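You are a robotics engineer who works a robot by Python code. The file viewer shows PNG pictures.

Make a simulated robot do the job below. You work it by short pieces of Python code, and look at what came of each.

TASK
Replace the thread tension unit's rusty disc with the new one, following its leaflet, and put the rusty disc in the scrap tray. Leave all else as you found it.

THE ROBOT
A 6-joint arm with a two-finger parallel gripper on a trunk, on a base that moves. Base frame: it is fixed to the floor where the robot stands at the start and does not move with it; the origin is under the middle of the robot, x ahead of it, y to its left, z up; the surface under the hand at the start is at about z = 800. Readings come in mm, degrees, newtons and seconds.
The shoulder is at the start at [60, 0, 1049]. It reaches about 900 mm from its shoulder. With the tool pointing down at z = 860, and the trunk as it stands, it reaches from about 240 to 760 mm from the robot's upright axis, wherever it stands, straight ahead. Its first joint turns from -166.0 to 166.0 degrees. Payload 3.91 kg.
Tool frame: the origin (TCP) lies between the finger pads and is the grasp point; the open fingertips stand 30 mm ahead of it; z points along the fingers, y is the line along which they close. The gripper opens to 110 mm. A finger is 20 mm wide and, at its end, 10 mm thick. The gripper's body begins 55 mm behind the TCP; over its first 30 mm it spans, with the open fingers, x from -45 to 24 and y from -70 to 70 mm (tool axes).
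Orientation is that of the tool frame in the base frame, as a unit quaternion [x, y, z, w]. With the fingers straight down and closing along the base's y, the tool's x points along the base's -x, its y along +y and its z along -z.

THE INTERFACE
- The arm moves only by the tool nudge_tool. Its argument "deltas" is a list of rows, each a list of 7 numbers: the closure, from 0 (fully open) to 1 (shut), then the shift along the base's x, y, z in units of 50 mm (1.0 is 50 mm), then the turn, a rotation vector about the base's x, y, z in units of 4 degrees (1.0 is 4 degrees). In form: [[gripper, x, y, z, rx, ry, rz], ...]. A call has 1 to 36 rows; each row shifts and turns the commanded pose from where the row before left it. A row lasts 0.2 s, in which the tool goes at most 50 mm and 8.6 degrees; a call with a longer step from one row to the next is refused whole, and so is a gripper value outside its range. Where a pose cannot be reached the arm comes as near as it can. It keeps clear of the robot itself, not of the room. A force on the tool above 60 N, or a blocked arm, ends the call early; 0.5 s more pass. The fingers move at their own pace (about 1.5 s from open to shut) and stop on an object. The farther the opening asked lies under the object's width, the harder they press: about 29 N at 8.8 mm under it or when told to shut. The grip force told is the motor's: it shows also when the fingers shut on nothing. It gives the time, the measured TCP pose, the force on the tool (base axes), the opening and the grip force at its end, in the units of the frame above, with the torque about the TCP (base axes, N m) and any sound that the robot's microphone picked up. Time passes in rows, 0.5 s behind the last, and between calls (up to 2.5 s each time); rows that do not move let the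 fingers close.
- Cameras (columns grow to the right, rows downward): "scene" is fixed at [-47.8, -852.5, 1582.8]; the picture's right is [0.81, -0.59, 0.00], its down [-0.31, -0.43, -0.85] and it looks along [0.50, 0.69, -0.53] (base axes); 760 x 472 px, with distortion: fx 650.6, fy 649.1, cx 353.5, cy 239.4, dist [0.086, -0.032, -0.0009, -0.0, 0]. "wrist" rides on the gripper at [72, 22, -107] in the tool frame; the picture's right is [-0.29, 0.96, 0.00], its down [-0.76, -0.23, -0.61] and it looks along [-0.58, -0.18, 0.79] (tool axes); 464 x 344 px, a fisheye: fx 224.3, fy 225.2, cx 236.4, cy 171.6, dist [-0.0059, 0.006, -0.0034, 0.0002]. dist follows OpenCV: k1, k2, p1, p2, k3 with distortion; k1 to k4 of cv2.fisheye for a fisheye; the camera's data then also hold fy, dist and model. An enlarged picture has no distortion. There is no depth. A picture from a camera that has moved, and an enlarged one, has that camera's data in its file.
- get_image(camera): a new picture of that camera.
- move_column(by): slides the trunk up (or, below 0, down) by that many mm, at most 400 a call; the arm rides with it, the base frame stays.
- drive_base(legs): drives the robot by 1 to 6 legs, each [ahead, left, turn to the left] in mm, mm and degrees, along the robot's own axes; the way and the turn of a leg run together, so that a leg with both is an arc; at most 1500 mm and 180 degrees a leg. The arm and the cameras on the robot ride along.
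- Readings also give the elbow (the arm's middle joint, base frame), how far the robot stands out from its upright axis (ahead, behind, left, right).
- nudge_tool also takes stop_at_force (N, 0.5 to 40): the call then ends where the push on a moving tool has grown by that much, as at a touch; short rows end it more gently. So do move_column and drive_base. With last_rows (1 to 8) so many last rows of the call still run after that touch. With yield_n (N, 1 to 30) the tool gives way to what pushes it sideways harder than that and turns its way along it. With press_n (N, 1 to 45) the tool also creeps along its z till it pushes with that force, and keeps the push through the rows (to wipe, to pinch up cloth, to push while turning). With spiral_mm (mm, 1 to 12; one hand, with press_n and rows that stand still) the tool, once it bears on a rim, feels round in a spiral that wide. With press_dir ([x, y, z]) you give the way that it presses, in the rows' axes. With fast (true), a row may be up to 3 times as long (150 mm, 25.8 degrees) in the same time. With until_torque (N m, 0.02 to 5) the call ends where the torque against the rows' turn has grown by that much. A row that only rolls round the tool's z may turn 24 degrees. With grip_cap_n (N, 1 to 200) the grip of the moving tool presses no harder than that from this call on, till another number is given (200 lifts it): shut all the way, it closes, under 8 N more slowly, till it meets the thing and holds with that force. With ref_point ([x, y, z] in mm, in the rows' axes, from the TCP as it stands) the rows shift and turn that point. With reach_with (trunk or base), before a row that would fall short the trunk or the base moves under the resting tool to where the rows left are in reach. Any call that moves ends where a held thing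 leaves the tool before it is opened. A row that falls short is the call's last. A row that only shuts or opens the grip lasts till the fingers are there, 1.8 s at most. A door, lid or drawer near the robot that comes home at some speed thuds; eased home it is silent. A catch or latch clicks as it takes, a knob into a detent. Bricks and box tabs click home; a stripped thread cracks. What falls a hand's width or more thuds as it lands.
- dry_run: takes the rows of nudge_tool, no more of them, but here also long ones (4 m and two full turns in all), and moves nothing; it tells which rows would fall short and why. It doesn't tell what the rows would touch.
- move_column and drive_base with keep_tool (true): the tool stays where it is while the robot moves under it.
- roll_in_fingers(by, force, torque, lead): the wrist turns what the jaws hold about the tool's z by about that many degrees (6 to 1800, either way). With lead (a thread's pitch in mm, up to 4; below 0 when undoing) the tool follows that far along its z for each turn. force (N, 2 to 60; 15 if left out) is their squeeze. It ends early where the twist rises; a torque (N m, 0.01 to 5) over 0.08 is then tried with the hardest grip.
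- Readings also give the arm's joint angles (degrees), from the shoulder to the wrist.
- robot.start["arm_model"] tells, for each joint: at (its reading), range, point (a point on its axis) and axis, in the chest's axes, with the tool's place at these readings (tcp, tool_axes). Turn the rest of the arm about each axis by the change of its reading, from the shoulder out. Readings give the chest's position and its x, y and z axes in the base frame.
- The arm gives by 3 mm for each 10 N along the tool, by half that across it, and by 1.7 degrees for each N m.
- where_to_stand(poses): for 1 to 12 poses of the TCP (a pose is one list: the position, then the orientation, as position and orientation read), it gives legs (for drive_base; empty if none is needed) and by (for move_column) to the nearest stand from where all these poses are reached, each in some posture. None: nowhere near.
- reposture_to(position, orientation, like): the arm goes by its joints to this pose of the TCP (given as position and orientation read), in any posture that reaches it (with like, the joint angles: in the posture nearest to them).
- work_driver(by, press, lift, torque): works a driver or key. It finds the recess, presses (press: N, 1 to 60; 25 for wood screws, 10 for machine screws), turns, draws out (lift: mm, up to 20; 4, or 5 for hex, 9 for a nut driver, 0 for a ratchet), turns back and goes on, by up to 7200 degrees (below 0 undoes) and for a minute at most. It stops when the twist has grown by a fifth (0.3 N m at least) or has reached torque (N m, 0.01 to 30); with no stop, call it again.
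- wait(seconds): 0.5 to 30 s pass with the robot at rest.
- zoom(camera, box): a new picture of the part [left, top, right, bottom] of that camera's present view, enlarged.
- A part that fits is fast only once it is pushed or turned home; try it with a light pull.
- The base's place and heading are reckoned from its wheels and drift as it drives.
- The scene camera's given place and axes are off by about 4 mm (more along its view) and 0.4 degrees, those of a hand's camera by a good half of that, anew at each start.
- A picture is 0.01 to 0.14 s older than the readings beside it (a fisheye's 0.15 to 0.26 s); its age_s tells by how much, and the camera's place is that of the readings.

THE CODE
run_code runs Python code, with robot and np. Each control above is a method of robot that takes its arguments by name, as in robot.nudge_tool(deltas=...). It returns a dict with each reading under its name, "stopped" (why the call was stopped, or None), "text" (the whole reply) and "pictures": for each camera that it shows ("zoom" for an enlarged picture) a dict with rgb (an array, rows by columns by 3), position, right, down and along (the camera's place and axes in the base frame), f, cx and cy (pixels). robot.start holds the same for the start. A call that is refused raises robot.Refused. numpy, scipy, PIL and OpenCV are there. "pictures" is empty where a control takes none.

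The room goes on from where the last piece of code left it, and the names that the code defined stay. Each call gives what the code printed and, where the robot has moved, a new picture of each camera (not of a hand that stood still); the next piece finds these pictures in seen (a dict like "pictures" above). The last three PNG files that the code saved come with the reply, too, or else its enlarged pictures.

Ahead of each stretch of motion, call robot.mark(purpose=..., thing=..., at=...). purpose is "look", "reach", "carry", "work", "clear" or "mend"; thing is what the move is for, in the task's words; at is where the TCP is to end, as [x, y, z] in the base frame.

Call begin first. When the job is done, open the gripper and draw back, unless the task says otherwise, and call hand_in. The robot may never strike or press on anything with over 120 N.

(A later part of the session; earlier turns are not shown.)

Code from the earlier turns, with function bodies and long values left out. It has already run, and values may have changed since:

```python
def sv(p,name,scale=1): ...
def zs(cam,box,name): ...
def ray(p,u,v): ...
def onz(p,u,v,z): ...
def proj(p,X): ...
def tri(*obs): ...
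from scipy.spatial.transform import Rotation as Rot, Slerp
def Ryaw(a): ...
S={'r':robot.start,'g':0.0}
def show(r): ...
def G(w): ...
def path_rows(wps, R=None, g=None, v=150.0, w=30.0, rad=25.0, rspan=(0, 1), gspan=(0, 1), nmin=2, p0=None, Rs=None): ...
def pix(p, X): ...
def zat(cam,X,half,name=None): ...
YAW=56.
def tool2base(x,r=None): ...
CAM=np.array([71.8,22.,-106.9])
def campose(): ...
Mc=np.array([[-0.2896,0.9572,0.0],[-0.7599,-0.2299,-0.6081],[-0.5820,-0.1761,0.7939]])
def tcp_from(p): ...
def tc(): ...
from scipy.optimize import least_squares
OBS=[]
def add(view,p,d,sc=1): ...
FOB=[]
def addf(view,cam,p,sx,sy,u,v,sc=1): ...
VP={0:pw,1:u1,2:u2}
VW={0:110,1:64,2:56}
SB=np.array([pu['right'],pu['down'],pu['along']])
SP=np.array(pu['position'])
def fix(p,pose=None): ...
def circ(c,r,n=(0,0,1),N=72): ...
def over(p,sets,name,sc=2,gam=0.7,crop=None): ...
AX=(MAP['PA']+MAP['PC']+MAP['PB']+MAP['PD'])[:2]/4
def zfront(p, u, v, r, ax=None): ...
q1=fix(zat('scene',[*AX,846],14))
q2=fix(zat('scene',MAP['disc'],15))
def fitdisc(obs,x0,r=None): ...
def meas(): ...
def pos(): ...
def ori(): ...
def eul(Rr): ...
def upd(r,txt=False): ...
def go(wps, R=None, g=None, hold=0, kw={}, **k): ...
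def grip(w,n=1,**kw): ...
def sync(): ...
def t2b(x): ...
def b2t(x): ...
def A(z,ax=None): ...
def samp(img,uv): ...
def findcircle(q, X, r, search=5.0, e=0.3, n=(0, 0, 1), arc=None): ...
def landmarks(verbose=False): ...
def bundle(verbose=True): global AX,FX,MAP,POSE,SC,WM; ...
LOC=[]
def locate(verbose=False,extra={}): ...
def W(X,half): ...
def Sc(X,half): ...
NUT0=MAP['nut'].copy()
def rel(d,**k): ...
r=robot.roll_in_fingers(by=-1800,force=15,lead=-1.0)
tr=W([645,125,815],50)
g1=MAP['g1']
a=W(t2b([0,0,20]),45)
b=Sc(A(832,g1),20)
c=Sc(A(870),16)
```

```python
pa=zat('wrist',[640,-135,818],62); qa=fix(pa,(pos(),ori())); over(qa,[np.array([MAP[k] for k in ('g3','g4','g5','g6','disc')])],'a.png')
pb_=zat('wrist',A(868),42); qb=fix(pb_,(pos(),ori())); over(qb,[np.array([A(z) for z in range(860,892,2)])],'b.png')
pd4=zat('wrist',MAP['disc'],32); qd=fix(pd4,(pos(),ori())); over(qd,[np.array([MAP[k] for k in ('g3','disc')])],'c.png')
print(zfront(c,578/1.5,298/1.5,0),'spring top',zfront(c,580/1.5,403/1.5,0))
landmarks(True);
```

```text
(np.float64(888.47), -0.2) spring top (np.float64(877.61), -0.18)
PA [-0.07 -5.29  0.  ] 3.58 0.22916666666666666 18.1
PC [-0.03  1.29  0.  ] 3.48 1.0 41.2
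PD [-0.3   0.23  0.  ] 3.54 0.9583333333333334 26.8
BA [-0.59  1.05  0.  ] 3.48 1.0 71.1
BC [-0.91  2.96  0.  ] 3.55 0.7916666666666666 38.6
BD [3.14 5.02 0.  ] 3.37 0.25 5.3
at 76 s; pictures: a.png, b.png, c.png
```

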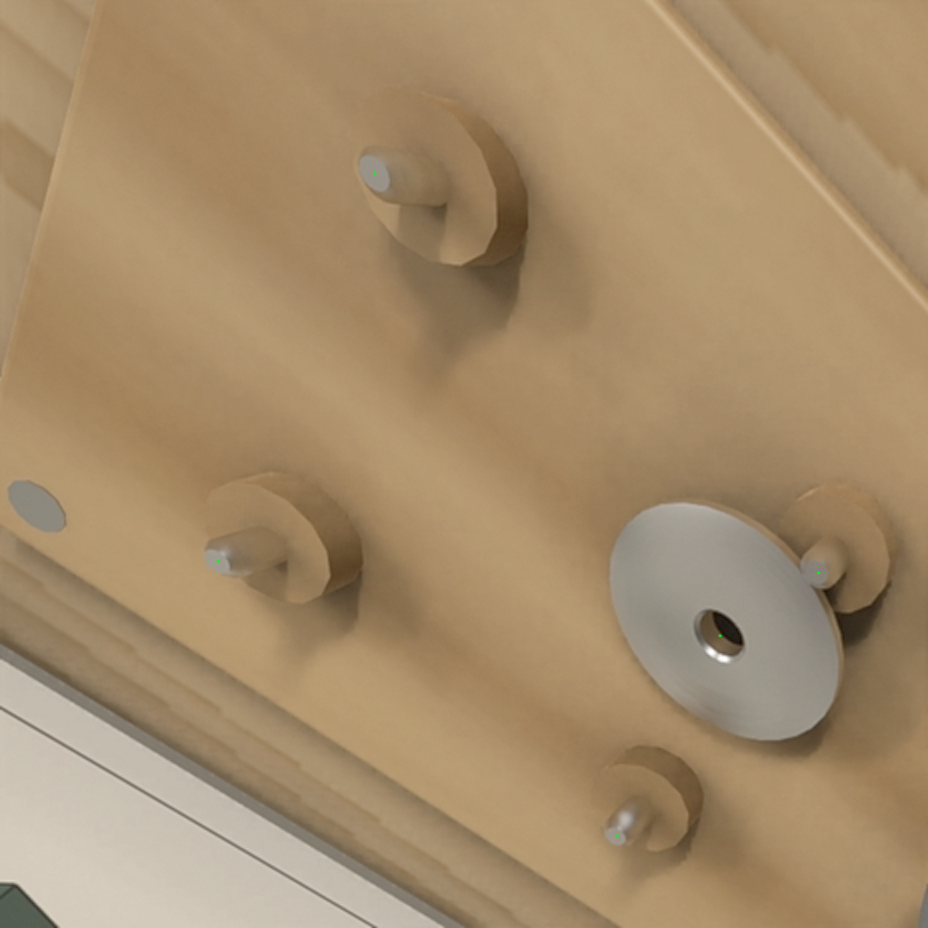

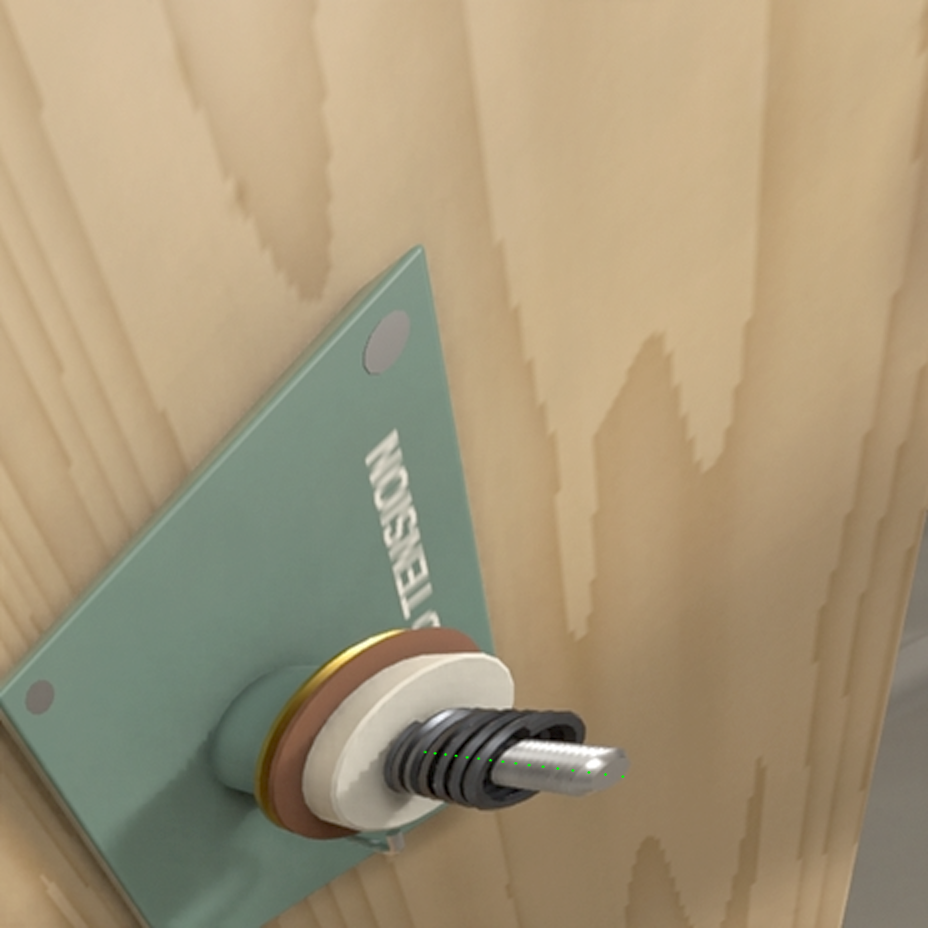

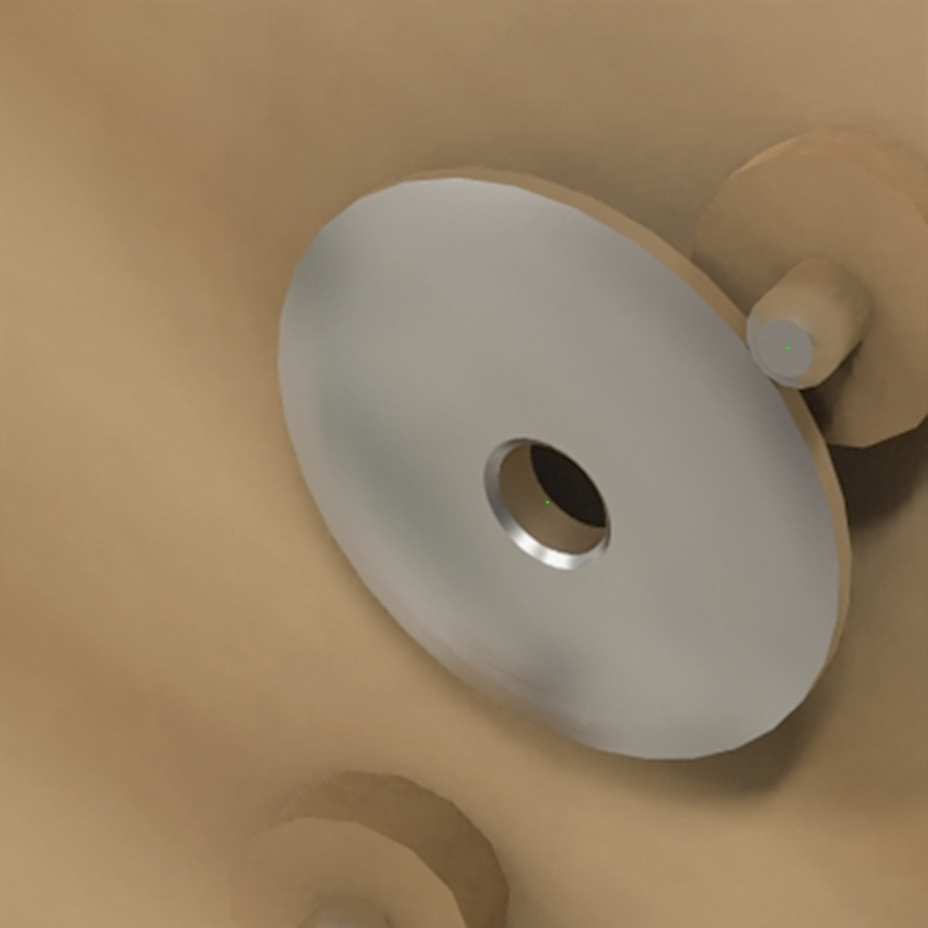

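```python
for vid,k,wd in ((4,-2,31),(5,-1,31)):
    Lk,fk=LOC[k][6],LOC[k][7]; VP[vid]=fk; VW[vid]=wd
    for n,(p,u,v) in Lk.items(): OBS.append((vid,p,n,u,v))
add(5,pa,dict(g5=(374.5,173),g6=(218,562),g4=(617,835.5)),2); add(5,pd4,dict(g3=(786,348.5),disc=(547.5,503)),2)
add(5,pb_,dict(PB=(386.5,342)),2)
addf(5,'s',b,1,1,458,512,1.5); addf(5,'s',b,1,-1,732,505,1.5)
addf(5,'w',a,1,-1,231,326,2); addf(5,'w',a,1,1,667,203,2)
TOB=[(5,'w',a,'nutT',(486+.5)/2-.5,(519.5+.5)/2-.5),(5,'s',b,'nutT',(593.5+.5)/1.5-.5,(331+.5)/1.5-.5)]
TP0={'nutT':np.array([0,0,12.2])}
INT=np.zeros(3)
def warp(C,k):
    # direction as the enlarged picture shows it, with a small error in the lens data
    rr=np.hypot(C[...,0],C[...,1]); th=np.arctan2(rr,C[...,2]); th2=th*(1+k[0]+k[1]*th**2)
    s=np.sin(th2)/np.maximum(rr,1e-9); return np.stack([C[...,0]*s,C[...,1]*s,np.cos(th2)],-1)
def bundle(verbose=True,ks=0.01):
    global MAP,SC,WM,POSE,FX,AX,INT,TP
    names=sorted({o[2] for o in OBS}); views=sorted(VP); tn=sorted(TP0)
    X0={n:MAP[n] if n in MAP else tri(*[(o[1],o[3],o[4]) for o in OBS if o[2]==n])[0] for n in names}
    T0={v:tcp_from(VP[v]) for v in views}
    def unpack(x):
        sc=(SP+x[0:3], SB@Rot.from_rotvec(x[3:6],degrees=True).as_matrix().T)
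        wm=(CAM+x[6:9], Mc@Rot.from_rotvec(x[9:12],degrees=True).as_matrix().T)
        i=12; po={}
        for v in views:
            po[v]=(T0[v][0]+x[i:i+3],Rot.from_rotvec(x[i+3:i+6],degrees=True)*T0[v][1],VW[v]+x[i+6]); i+=7
        mp={n:X0[n]+x[i+3*j:i+3*j+3] for j,n in enumerate(names)}; i+=3*len(names)
        return sc,wm,po,mp,{n:TP0[n]+x[i+3*j:i+3*j+3] for j,n in enumerate(tn)}
    def pr(p,C): return np.array([p['cx']+p['f']*C[0]/C[2],p['cy']+p['f']*C[1]/C[2]])
    def res(x):
        sc,wm,po,mp,tp=unpack(x); out=[]; Rm={v:po[v][1].as_matrix() for v in views}; k=x[-4:-1]*.01
        ws=lambda C:C*[1+k[2],1+k[2],1]
        for v,p,n,u,vv in OBS:
            C=ws(sc[1]@(mp[n]-sc[0])) if v=='s' else warp(wm[1]@(Rm[v].T@(mp[n]-po[v][0])-wm[0]),k)
            out+=list((pr(p,C)-[u,vv])/0.45)
        for v,c,p,sx,sy,u,vv in FOB:
            Xt=np.array([(10+x[-1])*sx,sy*po[v][2]/2,30])
            C=warp(wm[1]@(Xt-wm[0]),k) if c=='w' else ws(sc[1]@(po[v][0]+Rm[v]@Xt-sc[0]))
            out+=list((pr(p,C)-[u,vv])/1.0)
        for v,c,p,n,u,vv in TOB:
            Xt=tp[n]
            C=warp(wm[1]@(Xt-wm[0]),k) if c=='w' else ws(sc[1]@(po[v][0]+Rm[v]@Xt-sc[0]))
            out+=list((pr(p,C)-[u,vv])/.5)
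        out+=list(x[0:3]/5)+list(x[3:6]/.4)+list(x[6:9]/2.5)+list(x[9:12]/.25)+[x[-1]/.5]+list(k/ks)+[tp['nutT'][0]/.5,tp['nutT'][1]/.1]
        for j,v in enumerate(views): y=x[12+7*j:19+7*j]; out+=list(y[:3]/.9)+list(y[3:6]/.08)+[y[6]/4]
        for grp in (['PA','PB','PC','PD'],['BA','BB','BC','BD'],['g1','g2','g3','g4','g5','g6']):
            zz=np.array([mp[n][2] for n in grp]); out+=list((zz-zz.mean())/.05)
        out+=list((mp['nut'][:2]-(mp['PA']+mp['PC'])[:2]/2)/.15)
        for m,n,d in (('PA','PB',94),('PB','PC',74),('BA','BB',174),('BB','BC',104),('BC','BD',174)): out.append((np.linalg.norm(mp[m]-mp[n])-d)/.2)
        return np.array(out)
    s=least_squares(res,np.zeros(16+7*len(views)+3*len(names)+3*len(tn)),loss='soft_l1',f_scale=2)
    SC,WM,POSE,MAP,TP=unpack(s.x); FX=10+s.x[-1]; INT=s.x[-4:-1]*.01; AX=(MAP['nut'][:2]+(MAP['PA']+MAP['PC'])[:2]/2)/2
    if verbose:
        print('cost',s.cost,'scene',s.x[:6],'wrist',s.x[6:12],'FX',FX,'INT%',s.x[-4:-1],TP)
        for k,v in enumerate(views): print(v,s.x[12+7*k:19+7*k],POSE[v][0],eul(POSE[v][1]))
        print({n:MAP[n].round(2).tolist() for n in names})
        rr=res(s.x); n=2*len(OBS); print('rms px',np.sqrt((rr[:n]**2).mean())*.45,'fing',rr[n:n+2*len(FOB)+2*len(TOB)])
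        for o,e in zip(OBS,rr[:n].reshape(-1,2)*.45):
            if np.abs(e).max()>1.0: print(o[0],o[2],e)
bundle(ks=1e-5); print(POSE[5][0]+POSE[5][1].apply(TP['nutT']+[0,0,16])-MAP['g1'])
bundle(ks=0.01); print(POSE[5][0]+POSE[5][1].apply(TP['nutT']+[0,0,16])-MAP['g1'])
```

```text
cost 67.74118540846406 scene [ 1.93 -5.42  0.11  0.51 -0.24  0.26] wrist [-1.25 -0.03  0.3   0.12 -0.11  0.17] FX 9.545943707254528 INT% [ 0.  0. -0.] {'nutT': array([-0.55, -0.06, 13.3 ])}
0 [ 0.57  0.21 -0.54 -0.02 -0.01 -0.02  1.33] [ 323.96 -310.42 1126.47] [-0.02 -0.01 -0.03]
1 [-0.13  0.46 -1.06 -0.01  0.04  0.04  3.21] [ 470.19  -77.72 1018.4 ] [45.    0.32  0.13]
2 [ 0.03  0.02 -0.76  0.04  0.01  0.01  0.96] [501.14 -15.67 956.88] [55.81 -0.45 -0.12]
3 [ 0.31  0.25  2.03  0.   -0.   -0.03  0.89] [510.21 -15.17 908.47] [55.73 -0.11 -0.21]
4 [-1.56  0.33 -0.12 -0.01  0.    0.08 -0.  ] [508.45 -14.92 916.17] [146.69   0.63   0.35]
5 [ 0.37 -1.39  1.03 -0.04 -0.07 -0.13 -0.34] [623.47 -55.   860.54] [56.18 -0.05 -0.01]
{'BA': [601.67, -22.78, 808.27], 'BB': [584.27, -195.97, 808.25], 'BC': [687.76, -206.4, 808.25], 'BD': [705.03, -33.25, 808.25], 'PA': [476.85, 35.02, 814.16], 'PB': [467.43, -58.48, 814.14], 'PC': [541.1, -65.89, 814.17], 'PD': [550.51, 27.52, 814.14], 'disc': [637.09, -119.19, 817.32], 'g1': [622.74, -54.05, 825.9], 'g2': [678.46, -59.63, 825.9], 'g3': [616.88, -111.58, 825.9], 'g4': [672.49, -117.27, 825.9], 'g5': [611.09, -169.52, 825.91], 'g6': [666.84, -175.05, 825.89], 'nut': [508.96, -15.33, 895.84]}
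rms px 0.2960428952121958 fing [ 1.43  0.2  -0.42  0.97  1.21  0.05  0.32 -1.33 -0.1  -0.86  1.17 -0.38
 -0.21  0.01 -0.39 -0.16  0.46  0.13  0.92  2.22 -0.75  1.46  0.98 -0.81
  0.06  0.33  0.02  1.19 -0.06 -1.86  2.58 -2.24  1.31 -1.86  2.77 -0.97
  0.47 -0.91 -0.03 -0.99  2.05 -1.06  2.69 -0.79]
[ 1.11 -0.53  5.33]
cost 65.49726211013342 scene [ 2.59 -4.4  -0.09  0.48 -0.24  0.26] wrist [-0.91  0.05 -0.27  0.11 -0.1   0.16] FX 9.554284775022223 INT% [ 0.29 -0.01 -0.09] {'nutT': array([-0.54, -0.05, 13.26])}
0 [ 0.31  0.2  -0.06  0.01 -0.01  0.    0.29] [ 323.7  -310.43 1126.94] [-0.   -0.01 -0.01]
1 [-0.2   0.35 -0.99 -0.    0.03  0.05  3.27] [ 470.12  -77.83 1018.46] [45.01  0.31  0.13]
2 [ 0.04  0.01 -0.8   0.03 -0.   -0.01  1.01] [501.14 -15.68 956.84] [55.79 -0.46 -0.14]
3 [ 0.38  0.28  1.84 -0.   -0.02 -0.04  0.93] [510.28 -15.14 908.28] [55.71 -0.14 -0.22]
4 [-1.45  0.35 -0.31 -0.01 -0.01  0.08 -0.  ] [508.55 -14.9  915.99] [146.69   0.62   0.35]
5 [ 0.56 -1.3   0.72 -0.04 -0.04 -0.11 -0.3 ] [623.66 -54.9  860.23] [56.2  -0.03 -0.  ]
{'BA': [601.81, -22.67, 807.95], 'BB': [584.5, -195.87, 807.94], 'BC': [688.03, -206.21, 807.93], 'BD': [705.22, -33.12, 807.93], 'PA': [476.96, 35.05, 813.95], 'PB': [467.53, -58.45, 813.93], 'PC': [541.21, -65.87, 813.97], 'PD': [550.62, 27.58, 813.93], 'disc': [637.26, -119.14, 817.1], 'g1': [622.89, -53.99, 825.67], 'g2': [678.61, -59.56, 825.67], 'g3': [617.04, -111.55, 825.67], 'g4': [672.67, -117.18, 825.67], 'g5': [611.27, -169.47, 825.69], 'g6': [667.04, -174.92, 825.66], 'nut': [509.05, -15.3, 895.65]}
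rms px 0.2912656640478817 fing [ 1.47  0.1  -0.7   0.8   1.26  0.01  0.31 -1.38 -0.2  -0.76  1.23 -0.41
 -0.28  0.08 -0.52 -0.1   0.55  0.07  0.93  2.   -0.96  1.22  1.03 -0.84
  0.04  0.27 -0.02  1.28 -0.15 -1.78  2.76 -2.15  1.29 -1.71  2.93 -0.76
  0.49 -0.91 -0.03 -0.93  2.06 -1.05  2.88 -0.78]
[ 1.13 -0.5   5.3 ]
at 76 s; pictures: none, as the robot has not moved
```

```python
bundle(False,ks=1e-5); g1=MAP['g1']
P=S['P'].copy()
go([P+[-1.0,.6,-3],P+[-1.0,.6,-15.6]],v=22,rad=2,kw=dict(stop_at_force=4))
locate()
b=Sc(A(826,g1),18); over(b,[circ(A(832,g1),13),circ(t2b(TP['nutT']),13)],'b.png',sc=1.5)
print('nut bottom - peg',t2b(TP['nutT']+[0,0,16])-g1)
```

```text
t 77.6 read [622.1, -52.6, 845.1] cam [621.7  -53.86 843.55] [56.13  0.04 -0.01] | cmd [621.53 -53.67 843.4 ] [56.  0. -0.] 
   F [1.5, 0.9, 0.8] T [-0.01, -0.09, -0.02] w 28.9 gf 14.1 stop None
located [622.45 -53.9  845.38] [56.21  0.03 -0.02] minus cmd [ 0.91 -0.23  1.98] sd [0.08 0.08 0.1 ] ['PC', 'PD', 'BC'] res 0.3
nut bottom - peg [ 0.04  0.55 -9.83]
at 78 s; pictures: scene, wrist, b.png
```

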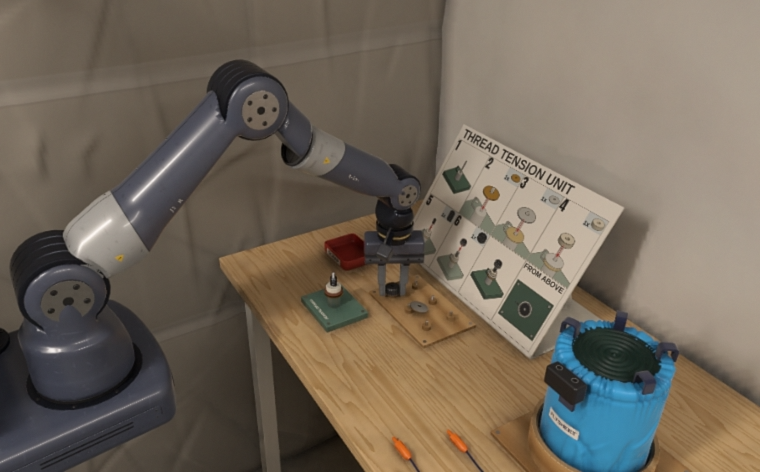

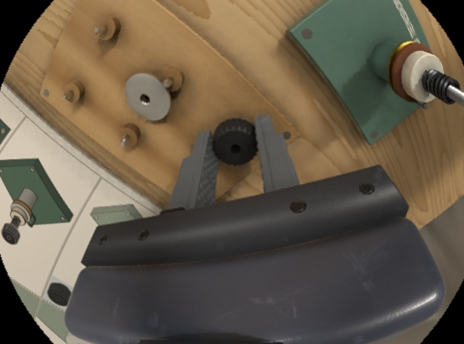

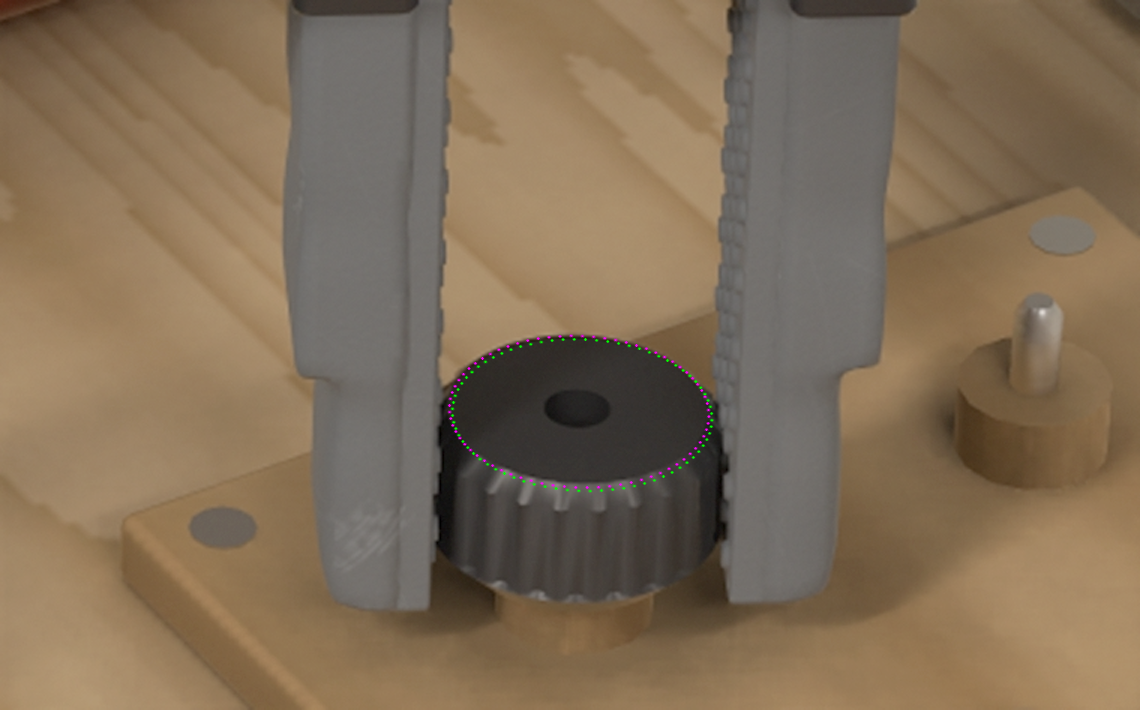

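```python
def rebase(): S['P']=pos()
rebase()
robot.mark(purpose='clear',thing='thumb nut',at=[622.5,-54,880])
grip(42)
robot.mark(purpose='reach',thing='spring',at=[509,-15.3,893])
go([A(900,g1),A(945,AX*.55+g1[:2]*.45),A(945),A(893.5)],g=G(28),v=130,rad=[28,30,22],gspan=(.3,.7))
locate()
a=W(A(872),36); over(a,[circ(A(878),6.7),np.array([t2b([0,0,z]) for z in range(0,31,2)])],'a.png')
b=Sc(A(872),18); over(b,[np.array([t2b([FX,y,30]) for y in np.arange(-15,16,3)])],'b.png',sc=1.5)
c=Sc(A(826,g1),18); over(c,[circ(A(832,g1),13)],'c.png',sc=1)
print(b2t(A(870)))
```

```text
t 78.2 read [621.9, -52.5, 842.9] cam [623.27 -52.32 844.2 ] [56.17  0.04  0.04] | cmd [622.45 -53.9  845.38] [56.  0. -0.] 
   F [0.3, 0.3, -0.2] T [-0.01, 0.03, -0.04] w 41.7 gf 0.2 stop None
   > mean force: [0.54, 0.44, 0.43]
t 81.1 read [507.7, -14.3, 892.3] cam [507.28 -14.07 892.51] [56.25  0.06  0.08] | cmd [508.97 -15.38 893.5 ] [56.  0. -0.] 
   F [0.2, 0.3, 0.0] T [-0.02, -0.01, 0.03] w 27.4 gf 0.0 stop None
located [507.9  -14.79 891.53] [56.18  0.09  0.1 ] minus cmd [-1.07  0.6  -1.97] sd [0.08 0.1  0.14] ['PA', 'PB', 'PC', 'BB', 'BD'] res 0.7
[-0.09 -1.27 21.52]
at 81 s; pictures: scene, wrist, a.png, b.png, c.png
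```

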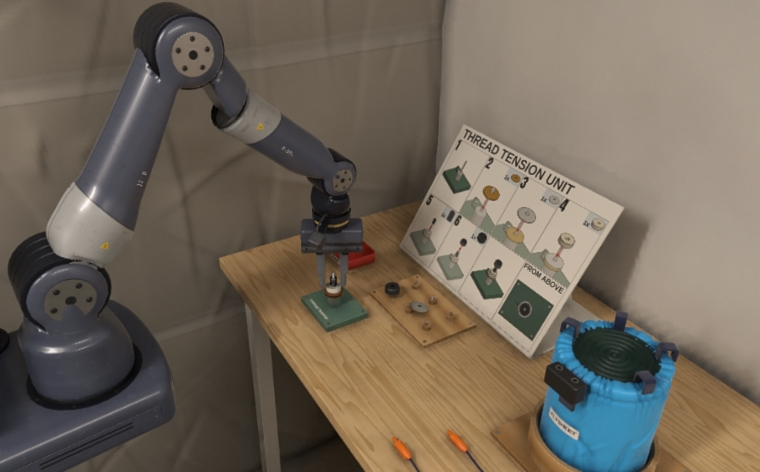

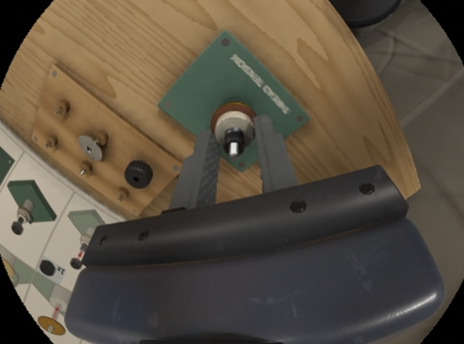

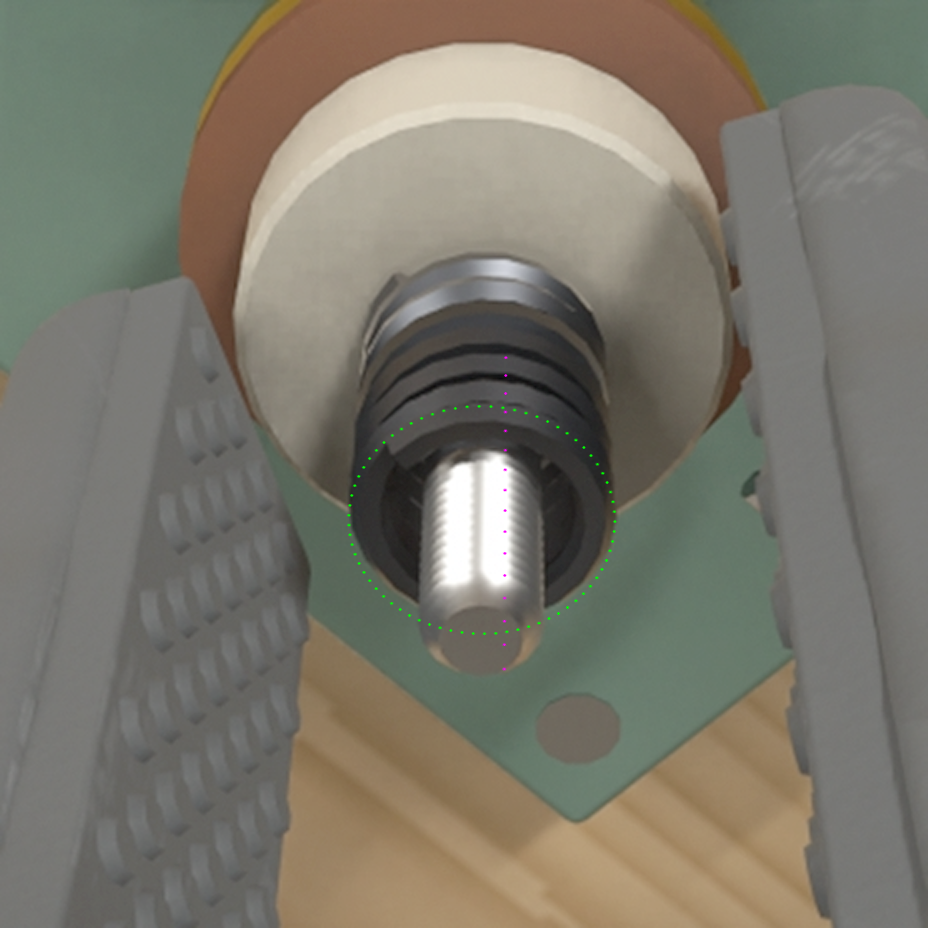

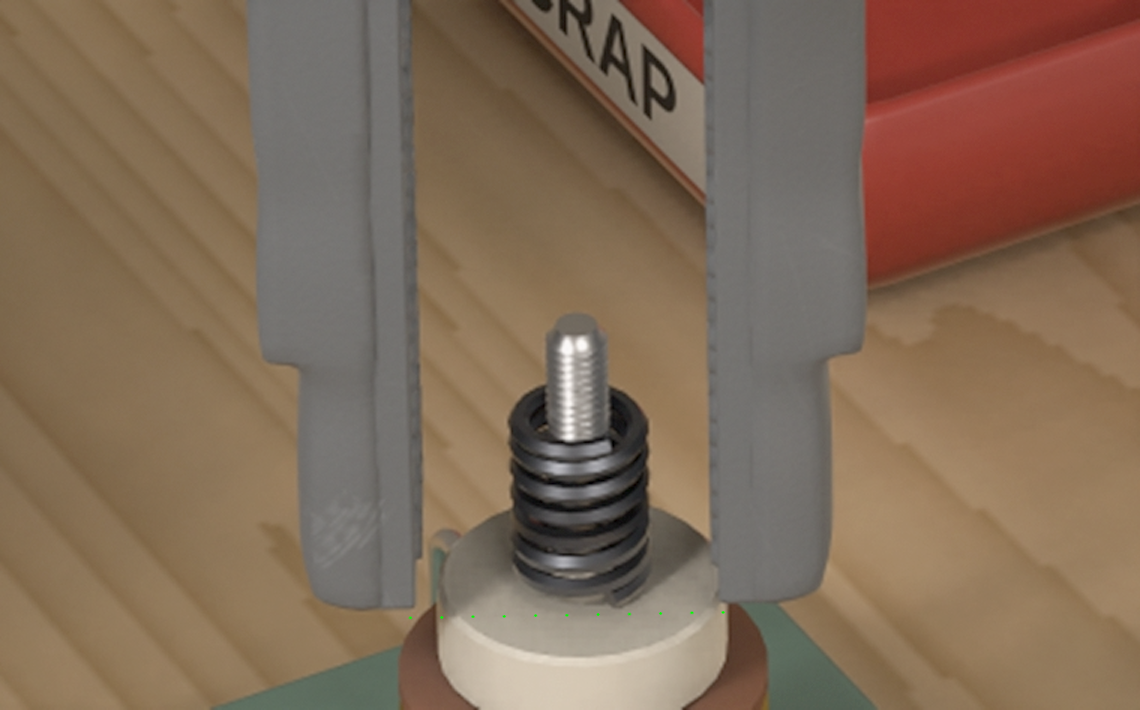

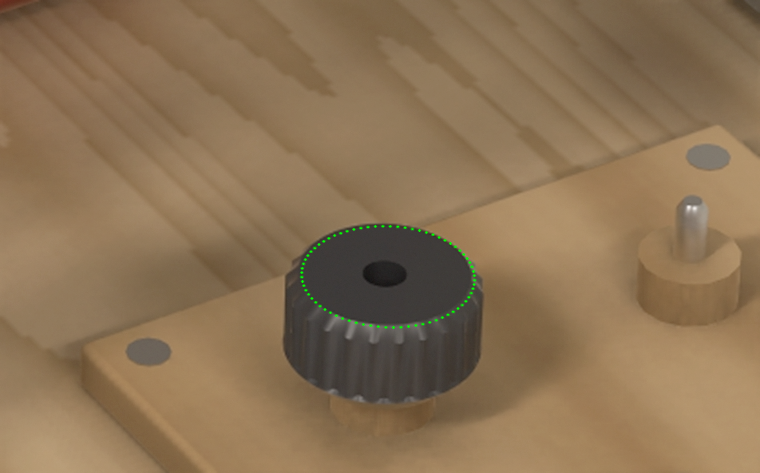

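```python
meas(); print(pos()); locate(True); print(S['full']['age_s'])
a=W(A(872),36); over(a,[circ(A(888.5),2,N=16),np.array([t2b([FX,y,30]) for y in np.arange(-15,16,3)]),circ(MAP['PD'],3.5,N=24)],'a.png')
b=Sc(A(872),18); over(b,[np.array([t2b([FX,y,30]) for y in np.arange(-15,16,3)]),circ(A(888.5),2,N=16)],'b.png',sc=1.5)
print(b2t(A(870)))
```

```text
[507.28 -14.07 892.51]
PA [-0.53  1.12  0.  ] 3.55 1.0 27.4
PB [-0.43  0.69  0.  ] 3.49 1.0 47.1
PC [0.08 0.72 0.  ] 3.47 1.0 24.3
PD [-0.21  1.29  0.  ] 3.55 0.8125 22.3
BA [0.27 1.01 0.  ] 3.47 0.8125 36.0
BB [0.35 0.01 0.  ] 3.61 0.8541666666666666 31.0
BC [ 1.   -0.05  0.  ] 3.66 0.5416666666666666 37.9
BD [0.99 1.15 0.  ] 3.43 0.9791666666666666 26.6
located [507.92 -14.81 891.54] [56.18  0.1   0.11] minus cmd [-1.04  0.57 -1.96] sd [0.08 0.1  0.12] ['PA', 'PB', 'PC', 'PD', 'BA', 'BB', 'BD'] res 1.1
0.165
[-0.09 -1.24 21.54]
at 81 s; pictures: a.png, b.png
```

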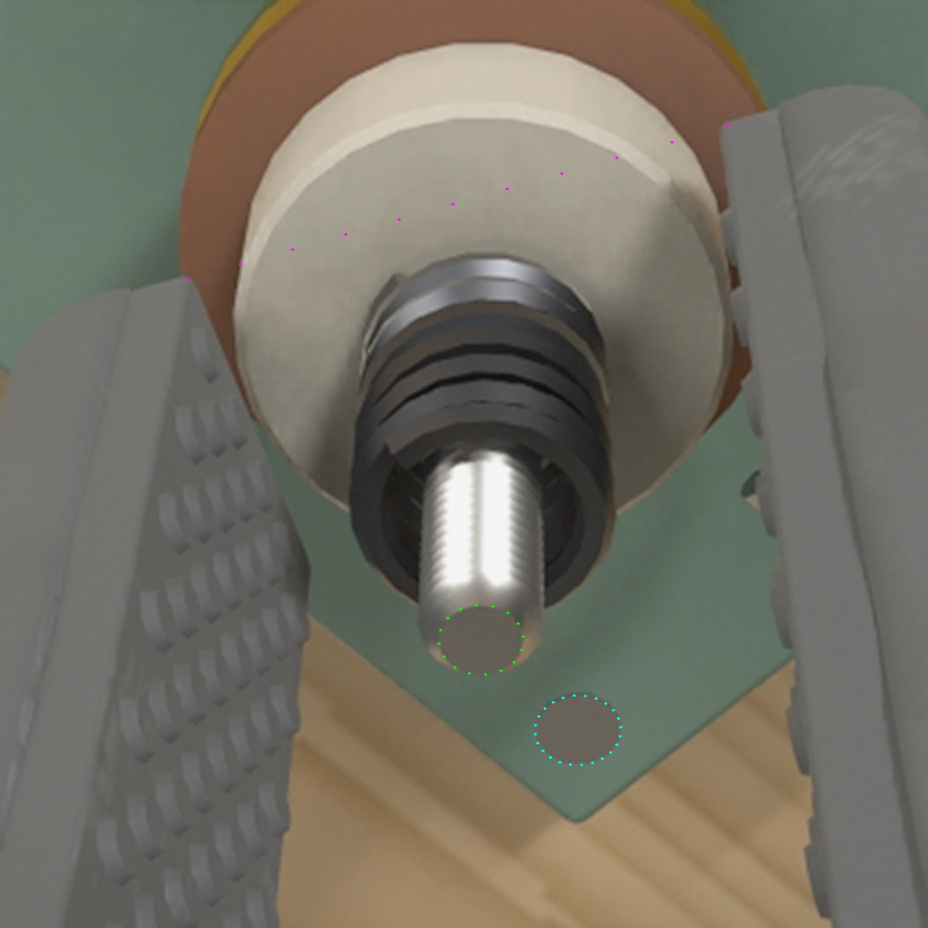

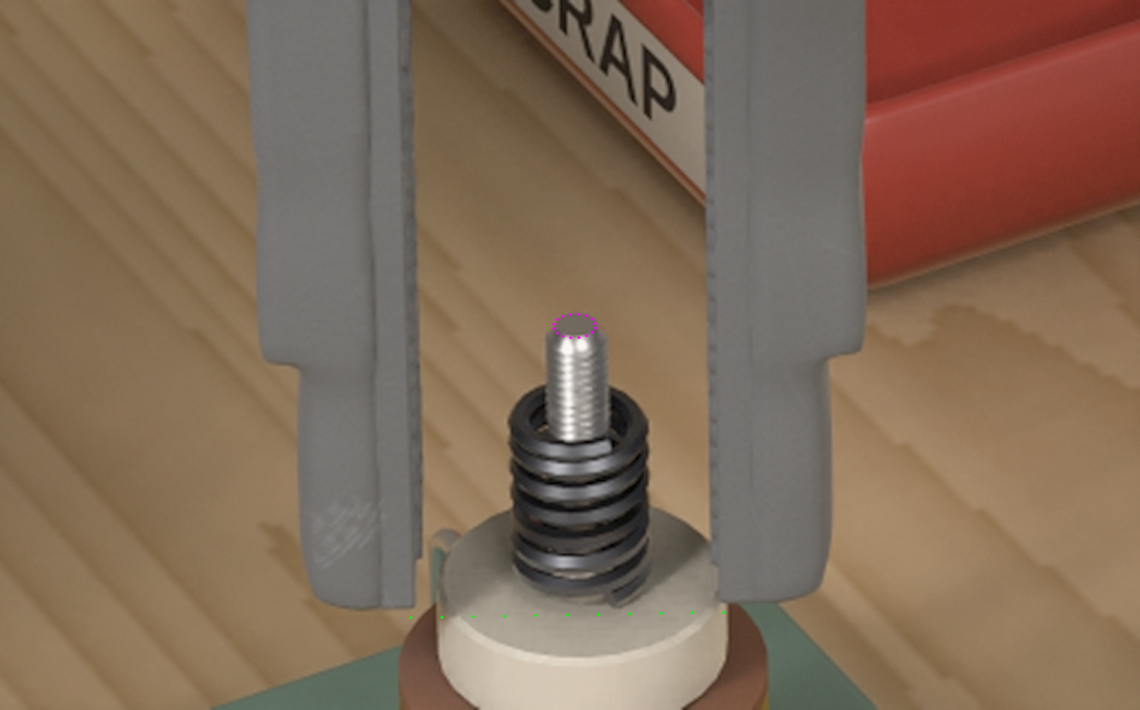

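```python
upd(robot.wait(seconds=0.5)); locate()
a=W(A(872),36); over(a,[circ(A(888.5),2,N=16),np.array([t2b([FX,y,30]) for y in np.arange(-15,16,3)]),circ(MAP['PD'],3.5,N=24)],'a.png')
b=Sc(A(872),18); over(b,[np.array([t2b([FX,y,30]) for y in np.arange(-15,16,3)]),circ(A(888.5),2,N=16)],'b.png',sc=1.5)
print(b2t(A(870)))
```

```text
t 81.6 read [507.8, -14.8, 892.4] cam [507.41 -14.58 892.52] [56.24  0.05  0.08] | cmd [508.97 -15.38 893.5 ] [56.  0. -0.] 
   F [0.4, -0.8, 0.1] T [-0.01, 0.0, -0.03] w 27.4 gf 0.0 stop None
   > mean force: [0.01, -0.11, 0.21]
located [508.07 -15.35 891.94] [56.17  0.04  0.14] minus cmd [-0.89  0.04 -1.56] sd [0.08 0.14 0.14] ['PA', 'PB', 'PC', 'PD', 'BA', 'BD'] res 0.8
[-0.43 -0.81 21.94]
at 82 s; pictures: scene, wrist, a.png, b.png
```

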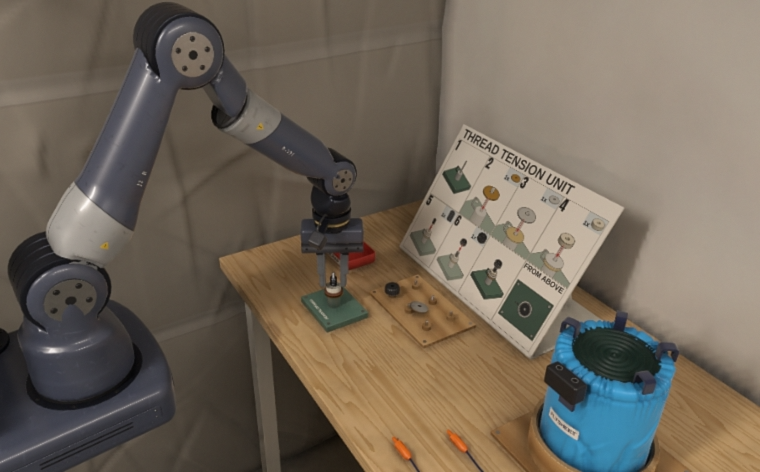

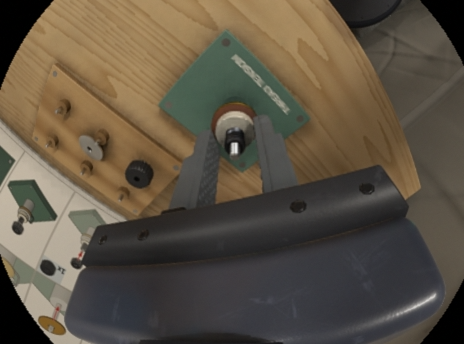

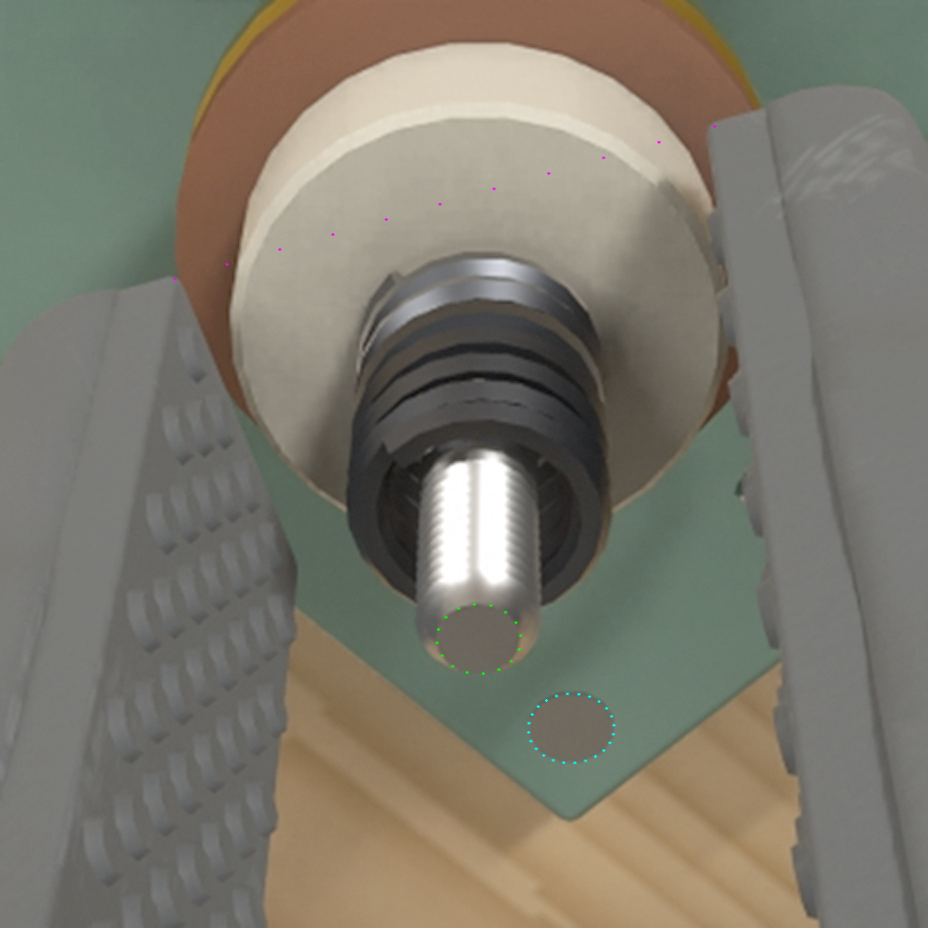

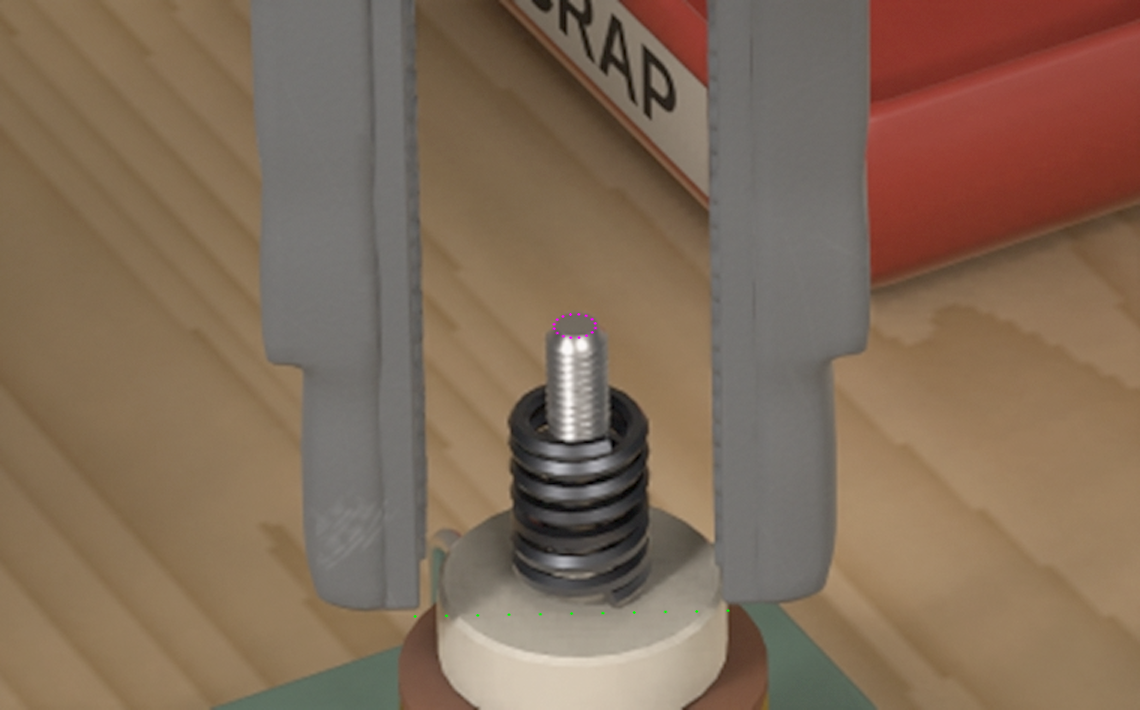

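```python
b3=[f[2] for f in FOB if f[0]==3 and f[1]=='s'][0]
FOB[:]=[f for f in FOB if not(f[1]=='s' and f[0] in (1,2,3,5))]
TOB[:]=[t for t in TOB if t[1]=='w']
def addview(vid,k,wd):
    Lk,fk=LOC[k][6],LOC[k][7]; VP[vid]=fk; VW[vid]=wd
    for n,(p,u,v) in Lk.items(): OBS.append((vid,p,n,u,v))
addview(6,1,46); addf(6,'s',b3,1,1,364,540,1.5); addf(6,'s',b3,1,-1,805,530,1.5)
addview(7,-1,30); addf(7,'s',b,1,1,419,607,1.5); addf(7,'s',b,1,-1,724,601,1.5)
addf(7,'w',a,1,-1,176,276,2); addf(7,'w',a,1,1,708,127,2)
add(7,a,dict(stud=(478.5,639)),2); add('s',b,dict(stud=(575.5,326)),1.5); MAP['stud']=A(888.5)
bundle(ks=1e-5)
locate(); print(b2t(A(870)))
```

```text
cost 38.523617175637696 scene [ 1.72 -3.47 -0.17  0.43 -0.26  0.24] wrist [-1.76 -0.31  1.77  0.06 -0.18  0.16] FX 9.48732561353486 INT% [0. 0. 0.] {'nutT': array([-0.05,  0.01, 12.69])}
0 [ 0.2   0.62 -0.86 -0.    0.01  0.01  1.08] [ 323.59 -310.02 1126.14] [ 0.    0.01 -0.02]
1 [-0.37  0.39 -1.    0.    0.02  0.07  2.67] [ 469.95  -77.79 1018.45] [45.03  0.3   0.14]
2 [-0.19  0.05 -0.65  0.02 -0.05  0.02  0.63] [500.91 -15.64 956.99] [55.81 -0.5  -0.15]
3 [ 0.12  0.31  2.43 -0.   -0.   -0.    0.5 ] [510.02 -15.12 908.87] [55.75 -0.12 -0.22]
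4 [-0.58  0.42  0.29  0.02 -0.03  0.1   0.  ] [509.43 -14.83 916.58] [146.71   0.59   0.38]
5 [ 0.34 -1.29  1.31 -0.03 -0.04 -0.12 -0.59] [623.44 -54.9  860.81] [56.19 -0.02  0.  ]
6 [-0.04  0.05 -0.23  0.02  0.1  -0.03  0.61] [509.61 -15.57 908.99] [56.07 -0.14 -0.01]
7 [ 0.45 -0.67 -0.3   0.04 -0.03 -0.04 -0.77] [507.86 -15.25 892.22] [56.19  0.02  0.12]
{'BA': [602.12, -22.06, 807.02], 'BB': [584.65, -195.21, 807.02], 'BC': [688.13, -205.61, 807.02], 'BD': [705.57, -32.45, 807.02], 'PA': [477.17, 35.72, 812.93], 'PB': [467.77, -57.85, 812.92], 'PC': [541.51, -65.24, 812.94], 'PD': [550.87, 28.31, 812.9], 'disc': [637.47, -118.54, 816.21], 'g1': [623.04, -53.38, 824.76], 'g2': [678.77, -58.95, 824.75], 'g3': [617.3, -110.95, 824.76], 'g4': [672.83, -116.6, 824.75], 'g5': [611.46, -168.79, 824.77], 'g6': [667.16, -174.3, 824.75], 'nut': [509.33, -14.76, 894.65], 'stud': [509.32, -14.75, 887.23]}
rms px 0.22834637103787792 fing [ 0.38  0.33 -0.31 -0.82 -0.16 -0.88  0.07 -0.03  0.03 -0.08 -0.1  -0.28
  0.17  0.24 -0.03 -0.47 -0.67  1.06 -0.36  1.27 -0.37 -0.63 -0.41 -0.89
 -0.21 -0.59 -0.2   0.38 -0.61  0.17 -0.44  0.5   0.51  1.03  0.19  0.25
 -0.05 -0.  ]
located [507.88 -15.15 892.23] [56.19  0.02  0.08] minus cmd [-1.09  0.23 -1.27] sd [0.08 0.1  0.12] ['PA', 'PB', 'PC', 'PD', 'BA', 'BB', 'BD'] res 0.7
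[-1.12 -1.01 22.23]
at 82 s; pictures: 211_zoom.png, 212_zoom.png, 213_zoom.png
```

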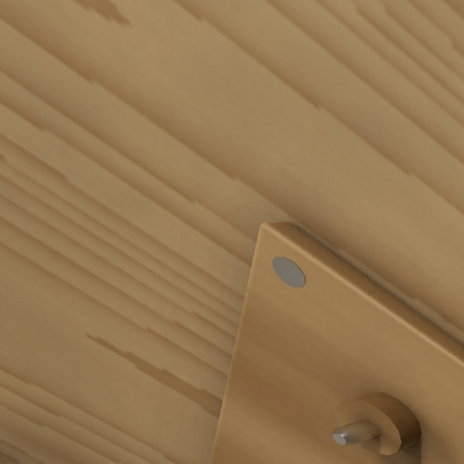

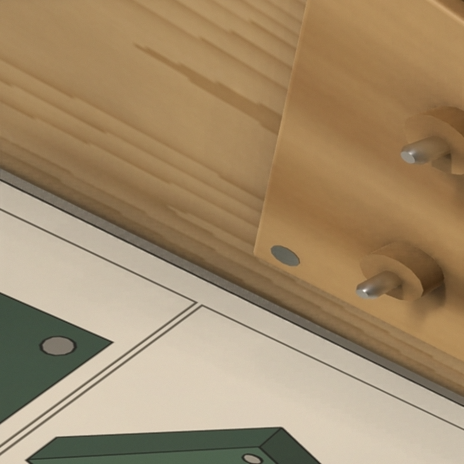

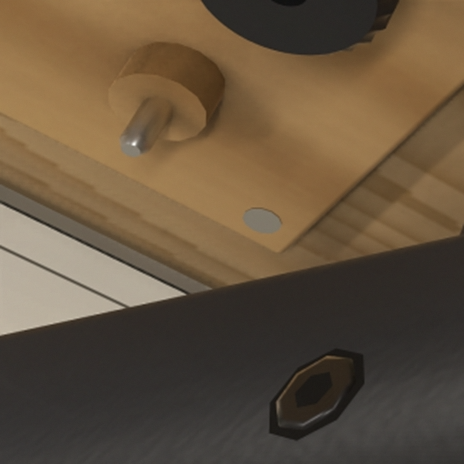

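```python
NUT0=MAP['nut'].copy()
def refix(p):
    q=dict(p); q['position']=SC[0]; q['right'],q['down'],q['along']=SC[1]; return q
q1=refix(q1); q2=refix(q2)
for n,v in (('rust top',789),('rust bot',816),('brass top',855),('brass bot',879)): print(n,zfront(q1,782/2-.25,v/2-.25,18))
print('spacer top',zfront(q1,780/2,605/2-.25,13.3),'spacer bot',zfront(q1,780/2,725/2-.25,14))
g1,g2,g5=MAP['g1'],MAP['g2'],MAP['g5']
rebase()
go([A(891.5)],g=G(20))
grip(0,n=2,grip_cap_n=10)
locate(); print(b2t(A(870)))
a=W(A(872),36); over(a,[circ(t2b([0,0,pos()[2]-876.7]),6.7),circ(MAP['stud'],2,N=16)],'a.png')
b=Sc(A(872),18); over(b,[np.array([t2b([FX,y,30]) for y in np.arange(-15,16,3)])],'b.png',sc=1.5)
Zspring=pos()[2]-857.7; print(Zspring)
```

```text
rust top (np.float64(847.29), 0.18)
rust bot (np.float64(845.23), 0.22)
brass top (np.float64(842.25), 0.27)
brass bot (np.float64(840.41), 0.3)
spacer top (np.float64(857.82), 0.04) spacer bot (np.float64(849.22), 0.19)
t 82.5 read [510.2, -14.4, 891.1] cam [509.69 -13.81 891.2 ] [56.23  0.05  0.07] | cmd [509.33 -14.76 891.5 ] [56.  0. -0.] 
   F [0.1, 0.4, -0.6] T [0.0, 0.01, -0.04] w 19.4 gf 0.2 stop None
t 83.7 read [510.2, -14.2, 890.8] cam [509.43 -14.72 890.97] [56.18 -0.1  -0.28] | cmd [509.33 -14.76 891.5 ] [56.  0. -0.] 
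   F [0.7, 0.4, -0.2] T [0.01, -0.04, -0.01] w 12.8 gf 8.3 stop None
   > mean force: [-0.06, 0.17, -0.18]
located [509.04 -13.86 891.2 ] [56.19 -0.09 -0.31] minus cmd [-0.29  0.9  -0.3 ] sd [0.08 0.1  0.13] ['PA', 'PB', 'PC', 'BA', 'BB', 'BD'] res 0.8
[ 0.51 -0.65 21.21]
33.50369483955444
at 84 s; pictures: scene, wrist, a.png, b.png
```

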